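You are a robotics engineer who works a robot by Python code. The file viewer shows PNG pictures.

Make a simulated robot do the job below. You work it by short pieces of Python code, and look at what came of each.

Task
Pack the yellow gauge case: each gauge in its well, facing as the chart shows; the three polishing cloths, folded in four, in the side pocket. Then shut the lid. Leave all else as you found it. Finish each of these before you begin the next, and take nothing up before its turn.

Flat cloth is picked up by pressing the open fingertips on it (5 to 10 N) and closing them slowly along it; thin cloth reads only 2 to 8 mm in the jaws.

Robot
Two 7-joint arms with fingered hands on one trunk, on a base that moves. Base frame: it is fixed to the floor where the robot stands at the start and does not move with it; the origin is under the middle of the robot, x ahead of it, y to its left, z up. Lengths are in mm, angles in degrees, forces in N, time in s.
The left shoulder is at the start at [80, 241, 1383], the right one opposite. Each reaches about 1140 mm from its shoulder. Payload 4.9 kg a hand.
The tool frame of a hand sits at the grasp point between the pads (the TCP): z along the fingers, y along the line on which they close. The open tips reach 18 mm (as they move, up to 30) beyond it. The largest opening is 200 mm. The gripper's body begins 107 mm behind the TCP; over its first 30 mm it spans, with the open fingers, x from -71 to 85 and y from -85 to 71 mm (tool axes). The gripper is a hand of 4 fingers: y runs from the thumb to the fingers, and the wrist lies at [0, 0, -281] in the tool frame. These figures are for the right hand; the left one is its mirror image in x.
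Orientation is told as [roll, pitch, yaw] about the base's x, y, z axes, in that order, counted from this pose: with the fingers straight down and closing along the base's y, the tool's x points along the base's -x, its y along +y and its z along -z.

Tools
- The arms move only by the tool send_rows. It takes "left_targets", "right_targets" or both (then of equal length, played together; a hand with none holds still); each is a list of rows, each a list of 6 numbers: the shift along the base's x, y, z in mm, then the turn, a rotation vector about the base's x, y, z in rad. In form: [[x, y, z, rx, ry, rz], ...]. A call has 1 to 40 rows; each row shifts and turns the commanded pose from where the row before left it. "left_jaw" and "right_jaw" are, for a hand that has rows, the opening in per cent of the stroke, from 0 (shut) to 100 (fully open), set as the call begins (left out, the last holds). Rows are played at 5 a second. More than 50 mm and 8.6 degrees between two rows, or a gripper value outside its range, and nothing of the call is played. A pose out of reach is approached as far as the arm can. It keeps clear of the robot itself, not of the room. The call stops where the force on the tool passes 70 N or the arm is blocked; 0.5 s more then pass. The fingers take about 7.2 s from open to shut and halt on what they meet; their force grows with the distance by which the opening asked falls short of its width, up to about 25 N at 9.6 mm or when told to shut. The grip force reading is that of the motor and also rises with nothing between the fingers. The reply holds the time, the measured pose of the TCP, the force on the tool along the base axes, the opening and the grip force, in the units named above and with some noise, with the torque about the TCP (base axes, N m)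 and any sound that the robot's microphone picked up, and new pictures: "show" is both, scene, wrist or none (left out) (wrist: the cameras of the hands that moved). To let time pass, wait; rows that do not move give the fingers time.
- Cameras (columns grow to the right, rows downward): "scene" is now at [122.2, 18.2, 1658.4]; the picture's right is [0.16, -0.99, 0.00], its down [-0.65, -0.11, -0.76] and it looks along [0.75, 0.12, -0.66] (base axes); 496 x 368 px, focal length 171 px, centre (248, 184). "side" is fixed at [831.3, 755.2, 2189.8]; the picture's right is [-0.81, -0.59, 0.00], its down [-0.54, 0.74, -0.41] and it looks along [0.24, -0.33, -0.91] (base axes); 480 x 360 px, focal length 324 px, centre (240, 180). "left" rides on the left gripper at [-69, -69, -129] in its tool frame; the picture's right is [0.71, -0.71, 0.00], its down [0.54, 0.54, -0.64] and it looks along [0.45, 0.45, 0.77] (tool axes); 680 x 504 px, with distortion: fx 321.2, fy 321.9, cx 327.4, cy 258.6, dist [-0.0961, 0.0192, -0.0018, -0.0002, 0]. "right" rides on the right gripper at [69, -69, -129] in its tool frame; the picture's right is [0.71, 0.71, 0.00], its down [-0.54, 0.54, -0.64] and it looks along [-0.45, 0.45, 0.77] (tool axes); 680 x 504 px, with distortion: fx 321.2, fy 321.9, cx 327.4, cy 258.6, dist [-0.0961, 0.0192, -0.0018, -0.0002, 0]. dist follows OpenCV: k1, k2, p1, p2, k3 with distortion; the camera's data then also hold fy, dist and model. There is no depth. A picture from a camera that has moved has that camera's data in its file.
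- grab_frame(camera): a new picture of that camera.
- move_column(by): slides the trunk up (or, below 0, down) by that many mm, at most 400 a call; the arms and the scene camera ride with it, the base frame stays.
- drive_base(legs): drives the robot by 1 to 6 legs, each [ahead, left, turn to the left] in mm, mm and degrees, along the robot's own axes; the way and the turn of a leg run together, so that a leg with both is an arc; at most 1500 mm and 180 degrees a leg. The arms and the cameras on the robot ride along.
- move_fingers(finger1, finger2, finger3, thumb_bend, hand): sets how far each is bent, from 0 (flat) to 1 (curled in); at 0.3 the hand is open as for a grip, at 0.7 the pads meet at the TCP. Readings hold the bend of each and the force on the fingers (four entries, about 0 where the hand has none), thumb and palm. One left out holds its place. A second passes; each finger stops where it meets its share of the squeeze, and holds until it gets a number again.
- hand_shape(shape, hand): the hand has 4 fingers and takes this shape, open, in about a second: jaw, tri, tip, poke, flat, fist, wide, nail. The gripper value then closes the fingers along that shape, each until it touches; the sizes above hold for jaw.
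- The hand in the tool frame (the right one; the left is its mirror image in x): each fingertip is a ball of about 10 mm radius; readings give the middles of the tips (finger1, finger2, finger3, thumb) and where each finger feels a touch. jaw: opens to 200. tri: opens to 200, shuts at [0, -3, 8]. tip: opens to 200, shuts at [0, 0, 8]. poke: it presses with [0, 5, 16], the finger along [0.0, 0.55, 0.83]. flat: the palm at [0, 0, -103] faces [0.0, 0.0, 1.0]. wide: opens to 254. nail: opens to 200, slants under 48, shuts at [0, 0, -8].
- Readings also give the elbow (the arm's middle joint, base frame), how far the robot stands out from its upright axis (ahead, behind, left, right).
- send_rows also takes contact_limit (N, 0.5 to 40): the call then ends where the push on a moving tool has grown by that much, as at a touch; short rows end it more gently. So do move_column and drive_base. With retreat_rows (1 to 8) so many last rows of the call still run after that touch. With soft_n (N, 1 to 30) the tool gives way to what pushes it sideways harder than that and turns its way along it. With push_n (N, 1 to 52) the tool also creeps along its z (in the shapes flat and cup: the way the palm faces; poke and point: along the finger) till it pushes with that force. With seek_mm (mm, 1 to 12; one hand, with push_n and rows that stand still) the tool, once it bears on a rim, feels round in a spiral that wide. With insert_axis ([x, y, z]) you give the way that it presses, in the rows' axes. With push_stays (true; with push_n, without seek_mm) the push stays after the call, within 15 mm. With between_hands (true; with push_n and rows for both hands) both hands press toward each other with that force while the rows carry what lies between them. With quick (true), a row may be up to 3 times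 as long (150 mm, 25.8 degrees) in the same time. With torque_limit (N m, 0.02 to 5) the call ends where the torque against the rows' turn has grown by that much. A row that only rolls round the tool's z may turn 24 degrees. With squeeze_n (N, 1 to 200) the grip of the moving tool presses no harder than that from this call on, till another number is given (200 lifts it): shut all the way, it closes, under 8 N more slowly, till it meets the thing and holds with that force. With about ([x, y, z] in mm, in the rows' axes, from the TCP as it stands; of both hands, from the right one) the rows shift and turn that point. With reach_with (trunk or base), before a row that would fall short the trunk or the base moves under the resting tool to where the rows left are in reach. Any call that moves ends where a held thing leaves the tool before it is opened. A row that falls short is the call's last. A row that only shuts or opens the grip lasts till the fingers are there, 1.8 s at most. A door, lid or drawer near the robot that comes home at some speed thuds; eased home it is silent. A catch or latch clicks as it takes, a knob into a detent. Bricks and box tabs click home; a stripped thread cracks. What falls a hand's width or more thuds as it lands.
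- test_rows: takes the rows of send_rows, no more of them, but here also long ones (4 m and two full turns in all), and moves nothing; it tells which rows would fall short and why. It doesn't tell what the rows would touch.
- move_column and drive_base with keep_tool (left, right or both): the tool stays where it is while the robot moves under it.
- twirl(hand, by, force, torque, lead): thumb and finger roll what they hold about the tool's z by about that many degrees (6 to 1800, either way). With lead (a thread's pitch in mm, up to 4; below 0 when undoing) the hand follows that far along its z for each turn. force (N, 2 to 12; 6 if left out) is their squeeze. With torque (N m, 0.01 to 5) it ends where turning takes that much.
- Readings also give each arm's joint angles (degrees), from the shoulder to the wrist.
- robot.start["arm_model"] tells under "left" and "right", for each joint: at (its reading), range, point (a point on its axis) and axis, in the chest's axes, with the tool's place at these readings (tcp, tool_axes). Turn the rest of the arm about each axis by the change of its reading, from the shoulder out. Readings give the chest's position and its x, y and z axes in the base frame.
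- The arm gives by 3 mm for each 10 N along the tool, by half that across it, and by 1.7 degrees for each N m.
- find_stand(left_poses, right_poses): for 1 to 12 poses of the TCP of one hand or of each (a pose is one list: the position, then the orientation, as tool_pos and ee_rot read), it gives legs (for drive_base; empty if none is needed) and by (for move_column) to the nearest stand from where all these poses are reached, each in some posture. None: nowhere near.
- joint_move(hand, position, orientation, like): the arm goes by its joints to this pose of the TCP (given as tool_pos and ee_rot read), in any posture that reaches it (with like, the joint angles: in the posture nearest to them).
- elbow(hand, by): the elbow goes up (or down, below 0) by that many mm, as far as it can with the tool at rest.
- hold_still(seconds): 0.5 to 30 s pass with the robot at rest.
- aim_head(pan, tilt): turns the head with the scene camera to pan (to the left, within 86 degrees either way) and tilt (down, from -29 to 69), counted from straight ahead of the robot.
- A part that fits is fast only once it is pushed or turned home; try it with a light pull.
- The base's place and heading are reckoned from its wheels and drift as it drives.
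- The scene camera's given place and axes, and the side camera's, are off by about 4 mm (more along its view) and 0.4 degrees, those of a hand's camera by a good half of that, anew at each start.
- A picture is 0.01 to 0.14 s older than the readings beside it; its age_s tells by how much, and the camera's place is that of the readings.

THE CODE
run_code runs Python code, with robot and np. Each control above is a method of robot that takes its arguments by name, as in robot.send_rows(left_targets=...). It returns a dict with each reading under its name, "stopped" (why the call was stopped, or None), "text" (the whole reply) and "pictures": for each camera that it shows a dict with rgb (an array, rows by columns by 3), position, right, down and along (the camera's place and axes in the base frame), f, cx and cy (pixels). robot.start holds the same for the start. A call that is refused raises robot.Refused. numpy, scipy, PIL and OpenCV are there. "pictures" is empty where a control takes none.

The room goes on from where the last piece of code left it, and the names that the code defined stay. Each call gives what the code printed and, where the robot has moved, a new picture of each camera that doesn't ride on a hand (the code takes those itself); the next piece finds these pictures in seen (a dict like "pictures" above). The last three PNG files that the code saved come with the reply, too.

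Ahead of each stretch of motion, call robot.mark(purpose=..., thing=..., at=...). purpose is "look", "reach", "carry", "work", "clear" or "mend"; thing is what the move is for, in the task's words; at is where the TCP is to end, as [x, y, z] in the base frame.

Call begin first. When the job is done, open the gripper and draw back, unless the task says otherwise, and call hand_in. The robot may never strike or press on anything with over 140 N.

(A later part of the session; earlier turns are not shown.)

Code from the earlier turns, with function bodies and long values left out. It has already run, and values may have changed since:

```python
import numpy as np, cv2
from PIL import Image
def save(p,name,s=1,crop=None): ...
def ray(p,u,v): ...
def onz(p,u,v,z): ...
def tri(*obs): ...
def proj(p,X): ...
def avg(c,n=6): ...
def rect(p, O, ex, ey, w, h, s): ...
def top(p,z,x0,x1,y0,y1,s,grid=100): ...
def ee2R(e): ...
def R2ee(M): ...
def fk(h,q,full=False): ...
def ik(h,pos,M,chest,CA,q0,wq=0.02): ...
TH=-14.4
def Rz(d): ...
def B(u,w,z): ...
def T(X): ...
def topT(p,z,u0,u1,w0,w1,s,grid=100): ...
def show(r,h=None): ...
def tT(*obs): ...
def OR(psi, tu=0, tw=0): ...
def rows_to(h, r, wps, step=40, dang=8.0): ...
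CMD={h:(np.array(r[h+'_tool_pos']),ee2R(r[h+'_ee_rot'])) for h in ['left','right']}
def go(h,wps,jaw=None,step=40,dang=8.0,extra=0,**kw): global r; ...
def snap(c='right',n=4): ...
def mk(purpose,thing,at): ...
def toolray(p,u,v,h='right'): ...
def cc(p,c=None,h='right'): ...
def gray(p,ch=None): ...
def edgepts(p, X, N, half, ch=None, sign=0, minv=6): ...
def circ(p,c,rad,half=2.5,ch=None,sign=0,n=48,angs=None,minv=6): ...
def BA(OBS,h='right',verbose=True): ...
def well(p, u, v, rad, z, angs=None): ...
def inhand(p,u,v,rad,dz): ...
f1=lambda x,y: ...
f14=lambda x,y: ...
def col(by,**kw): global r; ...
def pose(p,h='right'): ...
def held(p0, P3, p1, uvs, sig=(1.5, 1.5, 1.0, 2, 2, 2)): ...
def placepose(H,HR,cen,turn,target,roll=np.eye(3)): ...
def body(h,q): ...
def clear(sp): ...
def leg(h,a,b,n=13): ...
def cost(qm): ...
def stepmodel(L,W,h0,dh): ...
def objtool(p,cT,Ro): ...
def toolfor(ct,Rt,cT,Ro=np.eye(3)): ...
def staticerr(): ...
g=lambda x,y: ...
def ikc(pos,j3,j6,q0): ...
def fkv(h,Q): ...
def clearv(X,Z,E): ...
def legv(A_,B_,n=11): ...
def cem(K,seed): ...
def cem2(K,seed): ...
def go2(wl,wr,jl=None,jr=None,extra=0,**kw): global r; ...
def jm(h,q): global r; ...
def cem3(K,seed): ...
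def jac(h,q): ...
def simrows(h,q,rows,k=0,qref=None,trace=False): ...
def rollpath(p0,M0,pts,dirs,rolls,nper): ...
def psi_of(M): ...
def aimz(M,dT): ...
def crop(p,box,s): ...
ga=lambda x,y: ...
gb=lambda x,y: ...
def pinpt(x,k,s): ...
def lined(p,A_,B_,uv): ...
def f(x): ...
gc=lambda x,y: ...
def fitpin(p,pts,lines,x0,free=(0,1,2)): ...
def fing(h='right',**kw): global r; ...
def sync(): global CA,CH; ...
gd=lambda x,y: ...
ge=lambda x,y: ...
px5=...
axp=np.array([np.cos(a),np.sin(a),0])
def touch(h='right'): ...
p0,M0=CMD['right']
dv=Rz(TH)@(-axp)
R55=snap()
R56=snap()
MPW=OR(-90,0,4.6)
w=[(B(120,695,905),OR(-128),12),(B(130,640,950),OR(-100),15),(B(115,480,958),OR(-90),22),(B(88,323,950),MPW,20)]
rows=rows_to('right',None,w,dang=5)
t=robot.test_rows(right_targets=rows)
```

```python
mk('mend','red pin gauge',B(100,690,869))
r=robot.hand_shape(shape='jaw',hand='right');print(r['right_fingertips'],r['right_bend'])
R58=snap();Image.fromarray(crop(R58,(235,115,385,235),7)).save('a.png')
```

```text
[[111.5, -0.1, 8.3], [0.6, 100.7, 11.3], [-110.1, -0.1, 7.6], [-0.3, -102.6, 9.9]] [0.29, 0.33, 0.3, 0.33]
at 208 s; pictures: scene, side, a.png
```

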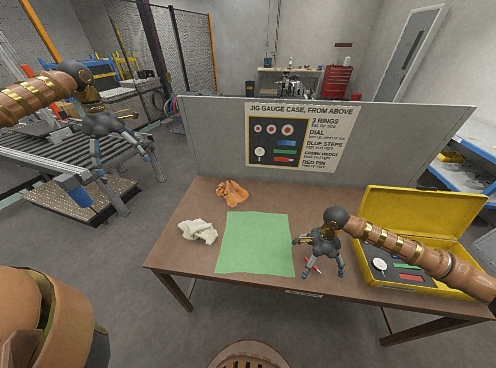

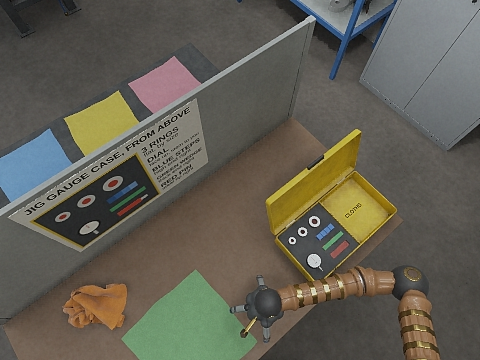

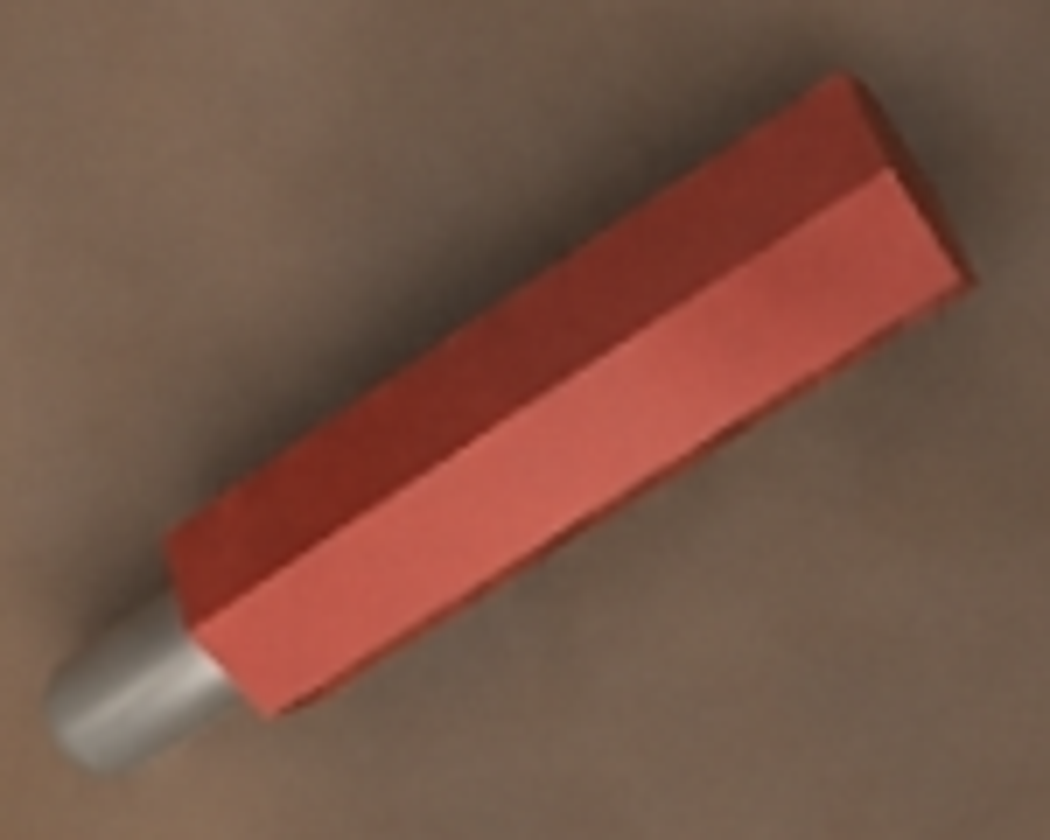

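```python
gf=lambda x,y:np.array([235+x/7,115+y/7])
x0=px5.copy();x0[:3]=[130,715,226]
px6=fitpin(R58,[(0,0,gf(841,67)),(1,0,gf(890,169)),(2,0,gf(961,276)),(3,0,gf(981,285)),(0,1,gf(165,537)),(1,1,gf(191,632)),(2,1,gf(270,718))],[],x0,(0,1,2,4))
a=np.radians(px6[2]);axp=np.array([np.cos(a),np.sin(a),0]);gp=np.array([px6[0],px6[1],0])+axp*44.3;print(gp)
MP=OR(px6[2]-360)
go('right',[(B(gp[0],gp[1],895),MP,4),(B(gp[0],gp[1],876),MP,3)],jaw=52,squeeze_n=200)
de,dR=staticerr();de[2]=0
go('right',[(B(gp[0],gp[1],870.3)-de,dR.T@MP,2)],contact_limit=6);touch()
R59=snap();save(R59,'a.png',3,(180,100,500,330))
```

```text
[133.9  725.05 225.67  10.28  69.57 852.71] 0.58
[102.94068442 693.3569974    0.        ]
t 211.2 stopped None
right T [103.6 693.5 876.3] rot [-0.1, 0.0, -148.7] F [0.4, 0.5, 1.6] open 103.4 grip 0.0 q [62.8, 62.6, -106.5, 122.1, 58.4, -91.6, 106.0]
  err [0.6 0.2 0.3] 0.1 elbow [-127.  344. 1168.] tips [[62.1, 0.8, 7.8], [0.0, 62.0, 8.4], [-61.2, 0.2, 7.8], [-1.1, -62.0, 8.0]] bend [0.49, 0.49, 0.49, 0.49] ff [0.0, 0.0, 0.1, 0.0, 0.1, 0.1]
   ["right joints allow a turn about the tool's z of: [80.0, -300.0]"]
t 212.1 stopped None
right T [102.9 693.5 870.2] rot [-0.1, -0.1, -148.7] F [0.8, 1.0, 1.5] open 103.4 grip 0.1 q [62.8, 62.8, -107.3, 121.7, 58.0, -90.8, 106.1]
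  err [ 0.6  0.3 -0.1] 0.23 elbow [-127.  344. 1168.] tips [[62.1, 0.8, 7.8], [0.0, 62.0, 8.4], [-61.2, 0.2, 7.8], [-1.1, -62.0, 8.0]] bend [0.49, 0.49, 0.49, 0.49] ff [0.1, 0.1, 0.1, 0.1, 0.0, 0.0]
   ["right joints allow a turn about the tool's z of: [90.0, -300.0]"]
[]
at 212 s; pictures: scene, side, a.png
```

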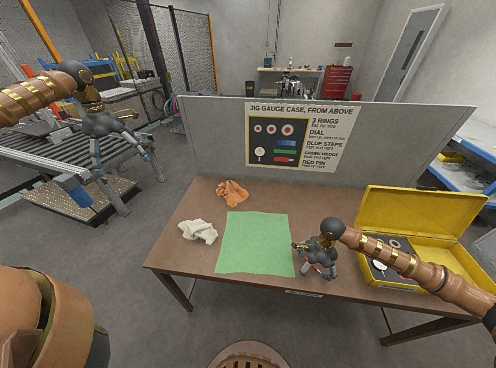

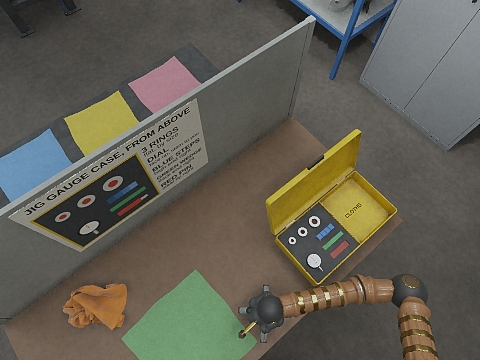

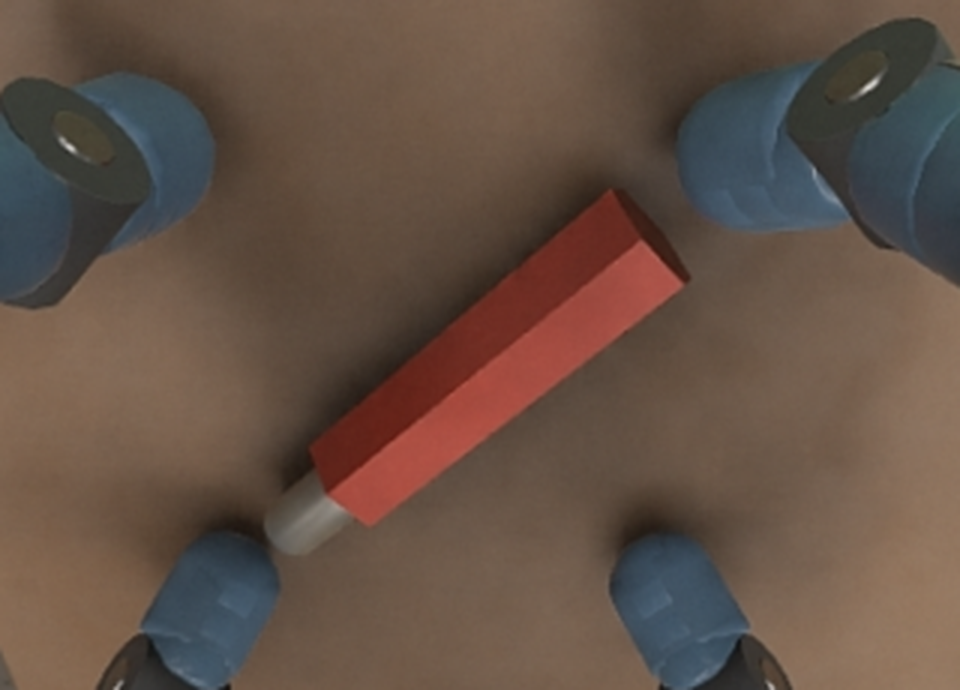

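```python
p0,M0=CMD['right']
go('right',[(p0+[0,0,-0.5],M0)],jaw=0,squeeze_n=12,extra=14);touch()
R60=snap();save(R60,'a.png',3,(180,100,500,330))
```

```text
t 218.2 stopped None
right T [103.  693.5 870.6] rot [-0.1, 0.0, -148.6] F [0.3, 1.0, 2.2] open 40.2 grip 12.0 q [62.8, 62.8, -107.3, 121.8, 58.1, -90.8, 106.1]
  err [0.7 0.3 0.8] 0.25 elbow [-127.  344. 1168.] tips [[51.5, -0.6, 7.2], [-0.6, 16.0, 6.7], [-52.8, 0.2, 6.8], [-0.1, -15.2, 7.2]] bend [0.53, 0.68, 0.53, 0.67] ff [9.5, 8.3, 9.5, 0.0, 8.9, 0.1]
   ["right joints allow a turn about the tool's z of: [90.0, -300.0]"]
['right_touch: [[44.3, 0.5, 7.3], [-0.1, 10.8, 10.6], [-46.0, -0.1, 6.3], [-0.2, -7.4, 9.5]]']
at 218 s; pictures: scene, side, a.png
```

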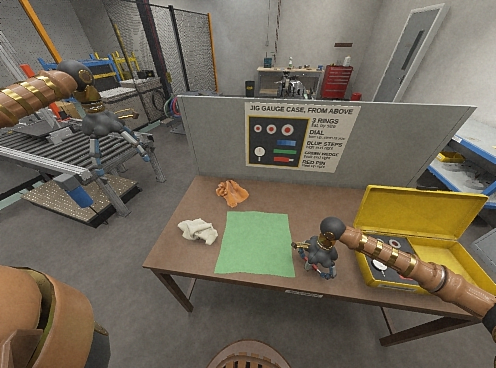

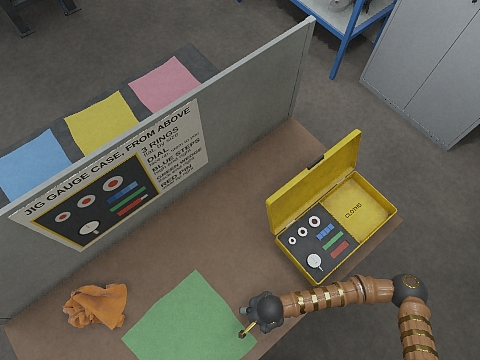

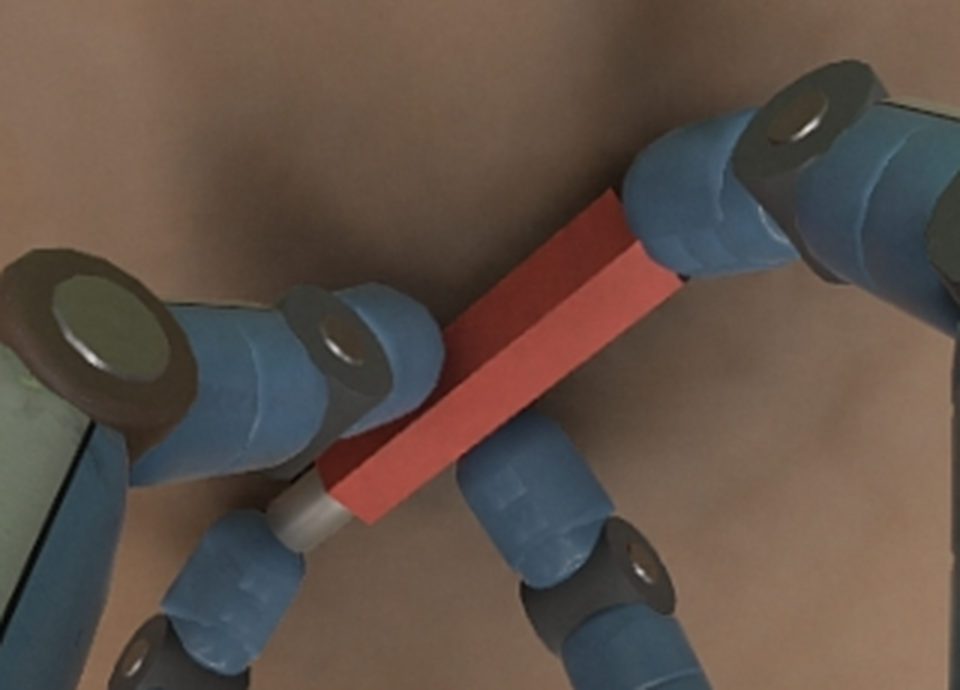

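```python
go('right',[CMD['right']],squeeze_n=1,push_n=9,extra=5);touch()
```

```text
t 219.6 stopped None
right T [102.6 693.2 869.2] rot [0.0, 0.0, -148.7] F [2.6, 0.8, 6.5] open 41.1 grip 1.2 q [62.9, 62.6, -107.4, 121.7, 57.8, -90.7, 106.0]
  err [ 0.3  0.  -0.6] 0.11 elbow [-128.  344. 1167.] tips [[52.2, -0.3, 8.2], [0.3, 19.1, 8.2], [-54.2, -0.1, 8.9], [0.2, -17.5, 8.3]] bend [0.53, 0.66, 0.52, 0.67] ff [1.9, 1.9, 1.9, 0.0, 2.2, 0.1]
   ["right joints allow a turn about the tool's z of: [90.0, -300.0]"]
['right_touch: [[48.2, 0.9, 12.2], [0.1, 11.5, 10.6], [-49.7, -0.5, 14.0], [0.3, -9.5, 10.1]]']
at 220 s; pictures: scene, side
```

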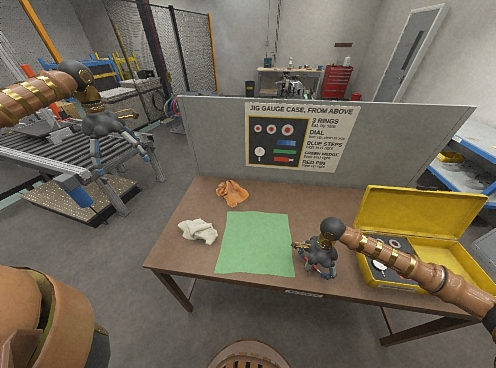

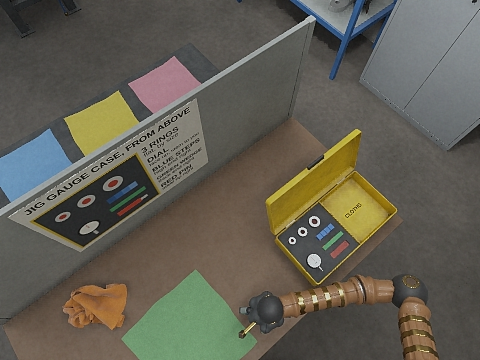

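```python
go('right',[CMD['right']],squeeze_n=10,push_n=12,extra=7);touch()
R61=snap();save(R61,'b.png',3,(180,100,500,330))
p0,M0=CMD['right']
mk('carry','red pin gauge',B(85,309,926))
go('right',[(p0+[0,0,9],M0,3),(B(112,688,895),OR(-128),7)],dang=3);touch()
R62=snap();save(R62,'a.png',3,(180,100,500,330))
```

```text
t 221.4 stopped None
right T [103.  693.5 868.2] rot [0.0, 0.0, -148.7] F [-0.8, 0.4, 11.4] open 41.8 grip 9.8 q [62.8, 62.5, -107.4, 121.4, 57.8, -90.7, 106.0]
  err [ 0.3  0.3 -1. ] 0.0 elbow [-127.  345. 1166.] tips [[51.9, 0.7, 7.3], [-0.3, 19.1, 7.2], [-53.0, -0.3, 6.6], [-0.9, -15.4, 6.9]] bend [0.54, 0.67, 0.53, 0.67] ff [10.3, 10.2, 10.8, 0.0, 10.7, 0.1]
   ["right joints allow a turn about the tool's z of: [90.0, -300.0]"]
['right_touch: [[45.7, -0.1, 10.0], [-0.3, 12.8, 10.3], [-47.7, 0.1, 10.7], [0.4, -8.9, 8.7]]']
t 223.0 stopped None
right T [111.8 688.4 890.5] rot [0.0, -0.1, -142.7] F [1.0, -0.5, -2.0] open 41.3 grip 9.7 q [62.1, 64.8, -105.3, 122.0, 60.7, -91.3, 100.2]
  err [-0.2  0.4 -4.5] 0.32 elbow [-118.  340. 1184.] tips [[52.0, -0.2, 7.3], [-0.3, 19.1, 7.2], [-52.9, -0.2, 8.0], [-0.9, -15.4, 6.9]] bend [0.54, 0.67, 0.53, 0.67] ff [8.1, 7.3, 7.7, 0.0, 8.2, 0.1]
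   ["right joints allow a turn about the tool's z of: [90.0, -290.0]"]
['right_touch: [[43.9, -1.2, 6.8], [0.0, 11.8, 10.5], [-45.7, -0.2, 6.7], [0.4, -9.4, 10.5]]']
at 223 s; pictures: scene, side, b.png, a.png
```

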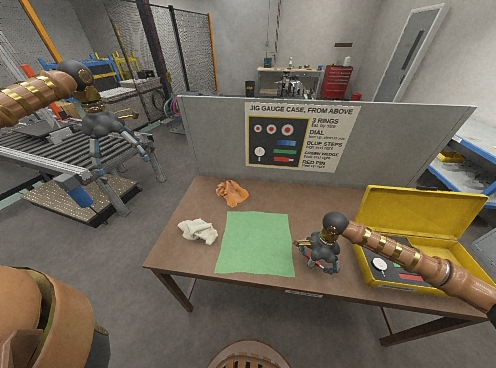

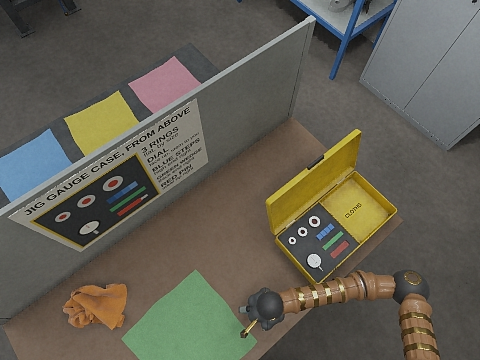

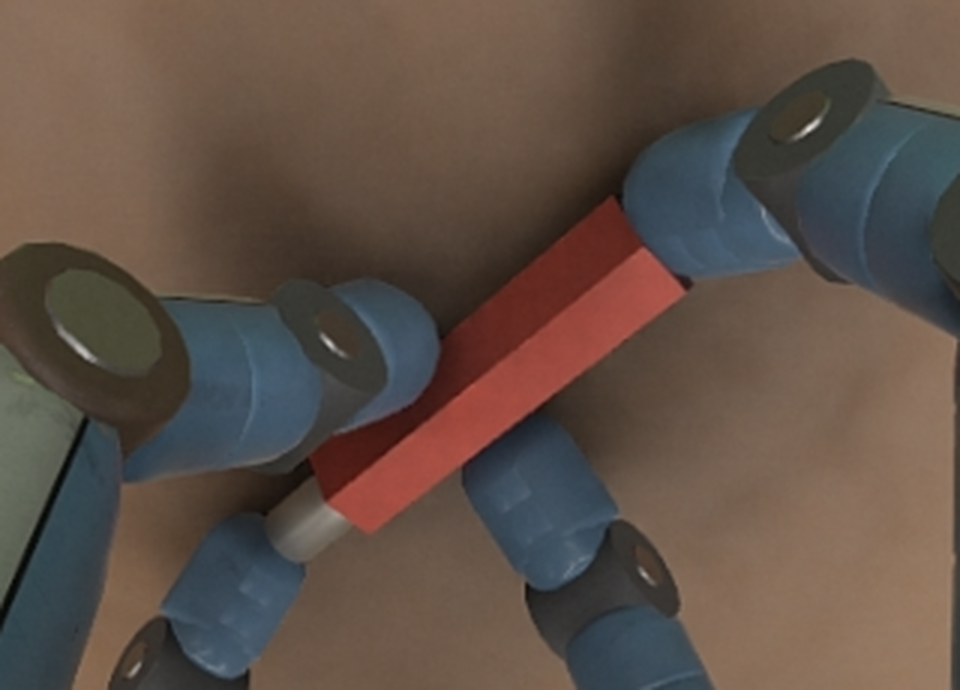

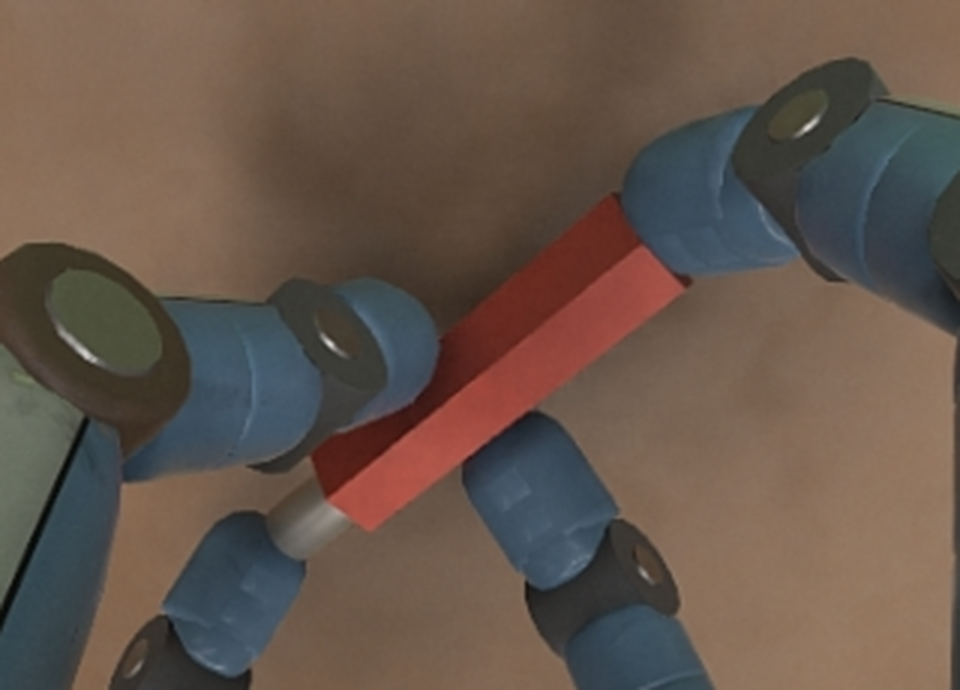

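```python
sync()
w=[(B(125,640,945),OR(-108),18),(B(118,540,957),OR(-94),22),(B(100,400,957),OR(-90),28),(B(86,310,950),OR(-90),20)]
go('right',w,dang=5,extra=1);touch()
R63=snap();save(R63,'a.png',2)
```

```text
t 228.0 stopped None
right T [ 85.7 308.9 949.1] rot [-0.1, -0.1, -104.3] F [0.4, 1.3, -0.9] open 39.7 grip 9.7 q [92.0, 82.1, -103.4, 107.2, 78.1, -79.7, 16.1]
  err [-0.3 -1.1 -0.9] 0.17 elbow [-318.  235. 1313.] tips [[52.9, -1.4, 8.1], [-0.2, 18.5, 8.3], [-52.9, -0.2, 8.0], [1.2, -15.4, 8.0]] bend [0.53, 0.67, 0.53, 0.67] ff [7.6, 7.0, 7.7, 0.1, 7.7, 0.0]
   ["right joints allow a turn about the tool's z of: [170.0, -190.0]"]
['right_touch: [[43.4, -0.9, 8.3], [0.0, 11.0, 10.0], [-45.8, 0.3, 8.0], [-0.1, -10.4, 11.1]]']
at 228 s; pictures: scene, side, a.png
```

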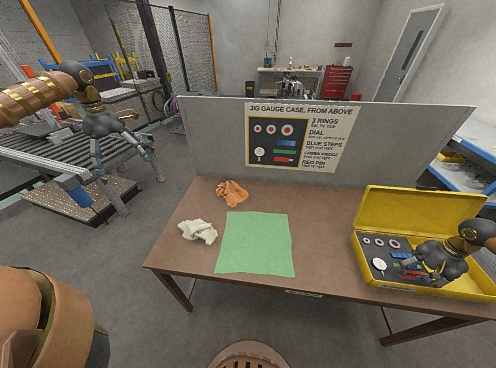

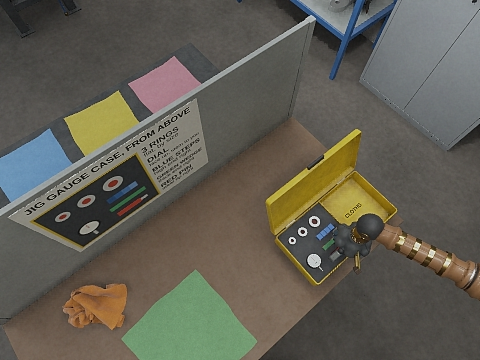

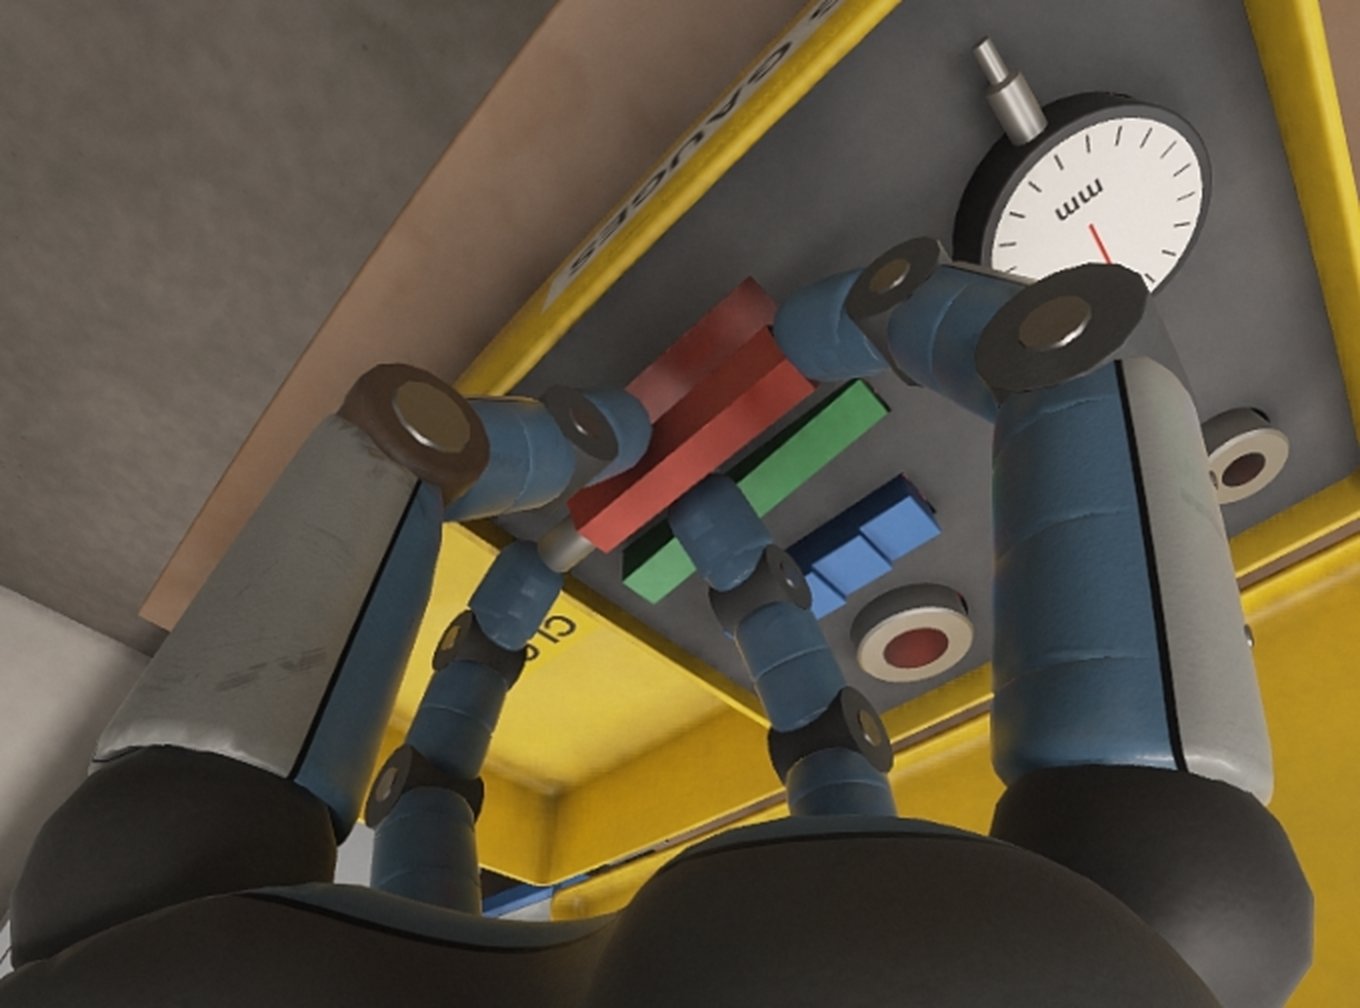

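```python
q=cc(R63)
print('pw NL',T(onz(q,750/2,276/2,907.8)).round(1),'edge',T(onz(q,627/2,386/2,907.8)).round(1),'left edge',T(onz(q,776/2,303/2,907.8)).round(1))
print('ww',T(onz(q,860/2,377/2,907.8)).round(1),T(onz(q,891/2,410/2,907.8)).round(1),'sw',T(onz(q,903/2,472/2,907.8)).round(1))
C_,rad,uv,e,n=circ(q,onz(q,915/2,648/2,920.2),12.8,3,sign=1);print('big',T(C_).round(1))
Image.fromarray(crop(R63,(255,125,425,295),6)).save('a.png')
```

```text
pw NL [ 75.5 353.6 907.8] edge [ 75.1 306.8 907.8] left edge [ 86.1 354.  907.8]
ww [121.3 357.9 907.8] [137.5 358.5 907.8] sw [160.8 348.8 907.8]
big [230.5 309.6 920.2]
at 228 s; pictures: a.png
```

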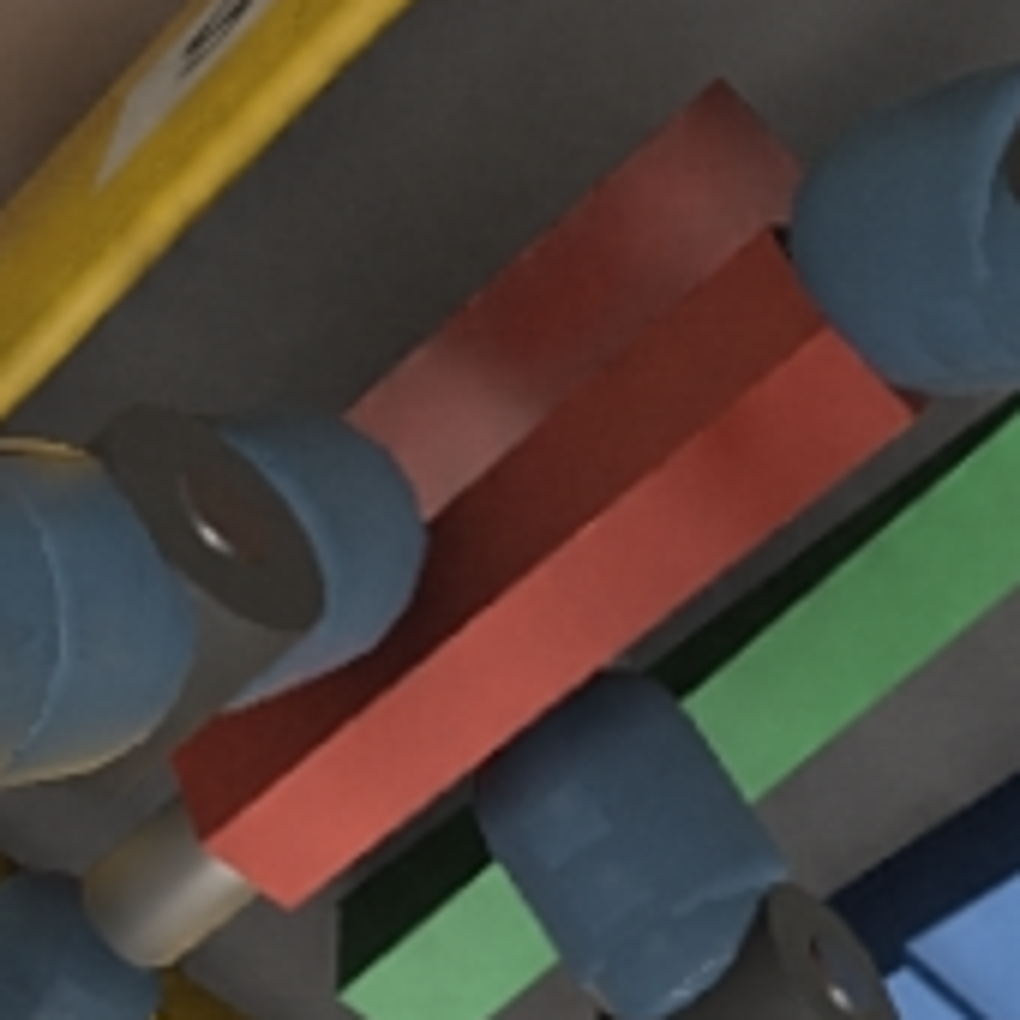

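```python
gg=lambda x,y:np.array([255+x/6,125+y/6])
x0=px6.copy();x0[:3]=[86,353,270];x0[4]=69.7;x0[5]=852.7+(949.1-868.2)
pts=[(0,0,gg(770,228)),(1,0,gg(828,326)),(2,0,gg(917,416)),(0,1,gg(170,759)),(1,1,gg(201,842)),(2,1,gg(291,913))]
a_=fitpin(R63,pts,[],x0,(0,1,2,5))
for dz in [0,-1.2]:
    x1=x0.copy();x1[5]+=dz;a_=fitpin(R63,pts,[],x1,(0,1,2))
```

```text
[ 84.89 353.85 270.75  10.28  69.7  932.94] 1.26
[ 84.55 354.07 270.81  10.28  69.7  933.6 ] 1.58
[ 85.17 353.66 270.71  10.28  69.7  932.4 ] 1.0
at 228 s; pictures: none, as the robot has not moved
```

```python
p0,M0=CMD['right'];d=Rz(TH)@np.array([0.9,-1.3,0]);M1=Rz(-0.75)@M0
go('right',[(p0+d+[0,0,-14],M1,7),(p0+d+[0,0,-22.5],M1,3)],contact_limit=5);touch()
R64=snap();Image.fromarray(crop(R64,(255,125,425,295),6)).save('a.png')
```

```text
t 229.5 stopped None
right T [ 86.9 307.9 926.6] rot [0.3, -0.1, -104.8] F [0.1, -2.0, 0.4] open 39.7 grip 10.2 q [91.9, 80.2, -104.7, 106.1, 76.1, -78.4, 16.1]
  err [-0.  -0.8 -0.9] 0.47 elbow [-318.  238. 1298.] tips [[52.3, 0.7, 8.1], [-0.2, 18.5, 8.3], [-53.0, -1.8, 7.3], [1.2, -15.4, 8.0]] bend [0.53, 0.67, 0.53, 0.67] ff [7.4, 6.8, 7.8, 0.0, 7.6, 0.0]
   ["right joints allow a turn about the tool's z of: [170.0, -190.0]"]
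['right_touch: [[44.5, 0.2, 8.1], [-0.5, 12.4, 10.2], [-45.8, -1.1, 7.7], [0.9, -9.2, 11.3]]']
at 230 s; pictures: scene, side, a.png
```

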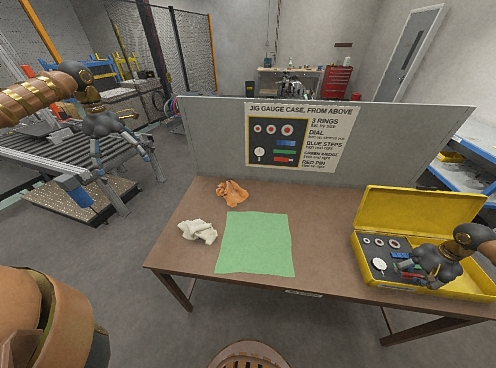

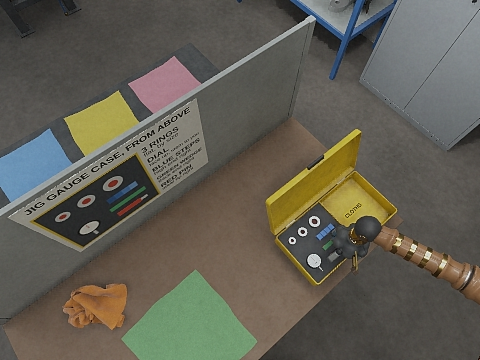

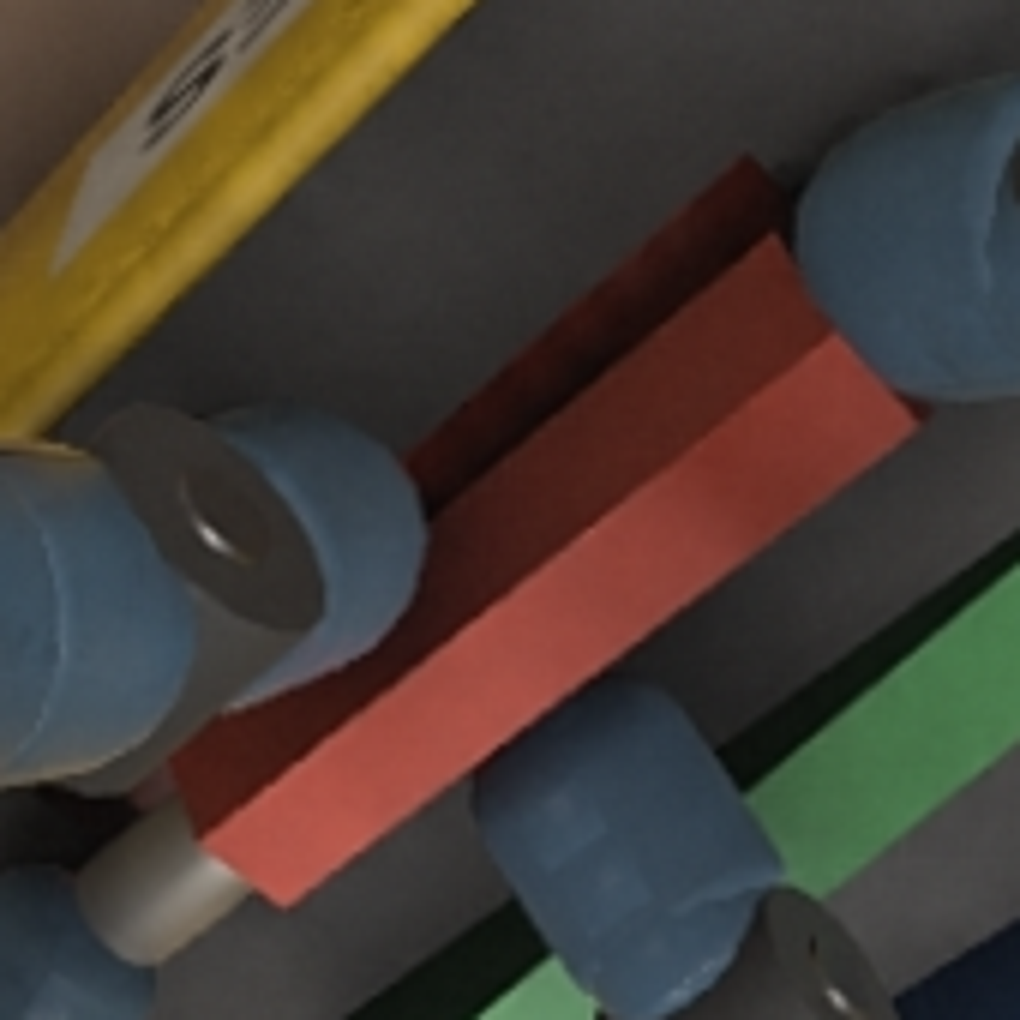

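```python
q=cc(R64)
print('pw NL',T(onz(q,*gg(749,152),907.8)).round(1),'edge',T(onz(q,*gg(405,461),907.8)).round(1))
x0[5]=932.6-22.5
pts=[(0,0,gg(774,233)),(1,0,gg(835,332)),(2,0,gg(921,424)),(0,1,gg(168,759)),(1,1,gg(199,841)),(2,1,gg(286,910))]
a_=fitpin(R64,pts,[],x0,(0,1,2,5));a_=fitpin(R64,pts,[],x0,(0,1,2))
```

```text
pw NL [ 75.3 353.8 907.8] edge [ 75.4 315.  907.8]
[ 87.2  352.78 269.46  10.28  69.7  910.15] 1.22
[ 87.23 352.77 269.46  10.28  69.7  910.1 ] 1.2
at 230 s; pictures: none, as the robot has not moved
```

```python
mk('clear','red pin gauge',B(87,308,965))
fing(finger1=0.505,finger3=0.505,finger2=0.65,thumb_bend=0.65)
R65=snap();Image.fromarray(crop(R65,(255,125,425,295),6)).save('a.png')
```

```text
t 230.4 None tips [[59.1, 0.0, 7.5], [0.3, 21.6, 8.1], [-58.8, -0.2, 8.3], [-0.1, -23.2, 6.8]] bend [0.5, 0.65, 0.5, 0.64] ff [0.0, 0.0, 0.0, 0.1, 0.0, 0.1] []
at 230 s; pictures: scene, side, a.png
```

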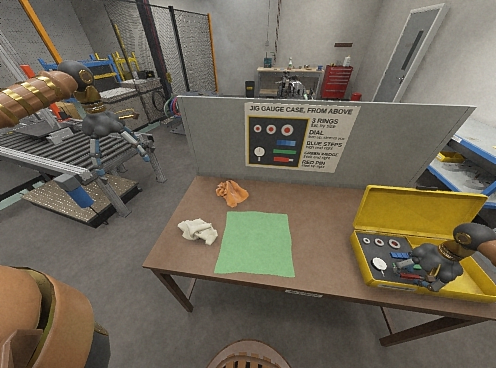

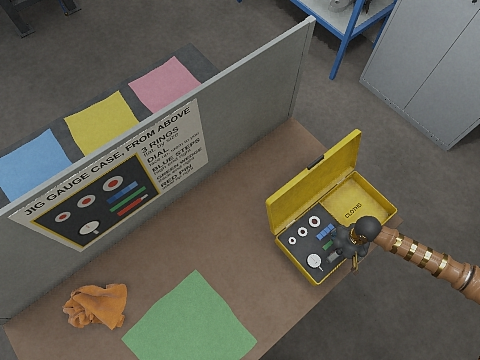

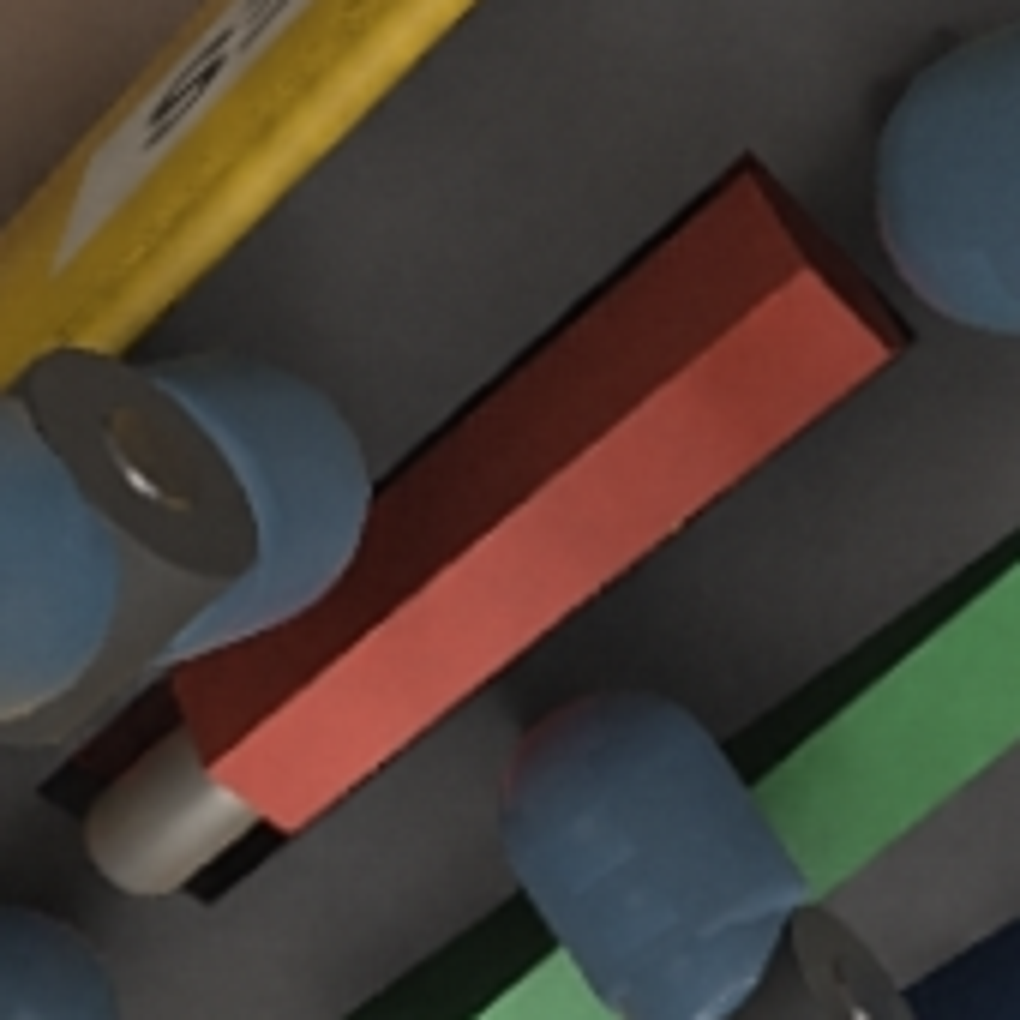

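```python
x0[5]=899.5
a_=fitpin(R65,[(0,0,gg(748,168)),(1,0,gg(806,264)),(2,0,gg(892,354)),(0,1,gg(171,677)),(1,1,gg(204,768)),(2,1,gg(290,835))],[],x0,(0,1,2,5))
p0,M0=CMD['right']
go('right',[(p0+[0,0,30],M0,15)])
go('right',[(B(70,370,1060),OR(-60),35)],jaw=62,squeeze_n=200)
R66=snap();save(R66,'a.png',2)
```

```text
[ 86.13 352.99 269.59  10.28  69.7  900.61] 0.77
t 231.5 stopped None
right T [ 86.7 307.2 956.7] rot [0.2, 0.3, -104.8] F [0.6, -0.3, -0.3] open 48.6 grip 0.0 q [92.2, 82.6, -102.7, 107.2, 79.2, -79.7, 16.2]
  err [-0.2 -1.5 -0.8] 0.5 elbow [-319.  235. 1318.] tips [[60.1, -0.5, 8.0], [0.3, 21.6, 8.1], [-60.6, -0.5, 8.3], [0.2, -23.2, 8.3]] bend [0.5, 0.65, 0.5, 0.65] ff [0.0, 0.0, 0.1, 0.0, 0.0, 0.1]
   ["right joints allow a turn about the tool's z of: [170.0, -190.0]"]
t 232.9 stopped None
right T [  70.2  369.3 1059.5] rot [0.1, 0.2, -74.0] F [1.4, -0.4, -2.1] open 123.4 grip 0.1 q [92.7, 90.0, -95.7, 119.0, 87.3, -84.8, -5.1]
  err [ 0.2 -0.7 -0.5] 0.46 elbow [-323.  230. 1380.] tips [[71.5, 0.0, 8.2], [0.7, 71.7, 8.9], [-71.0, -0.5, 7.6], [0.4, -72.0, 8.3]] bend [0.45, 0.45, 0.45, 0.45] ff [0.1, 0.1, 0.0, 0.0, 0.0, 0.0]
   ["right joints allow a turn about the tool's z of: [180.0, -160.0]"]
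at 233 s; pictures: scene, side, a.png
```

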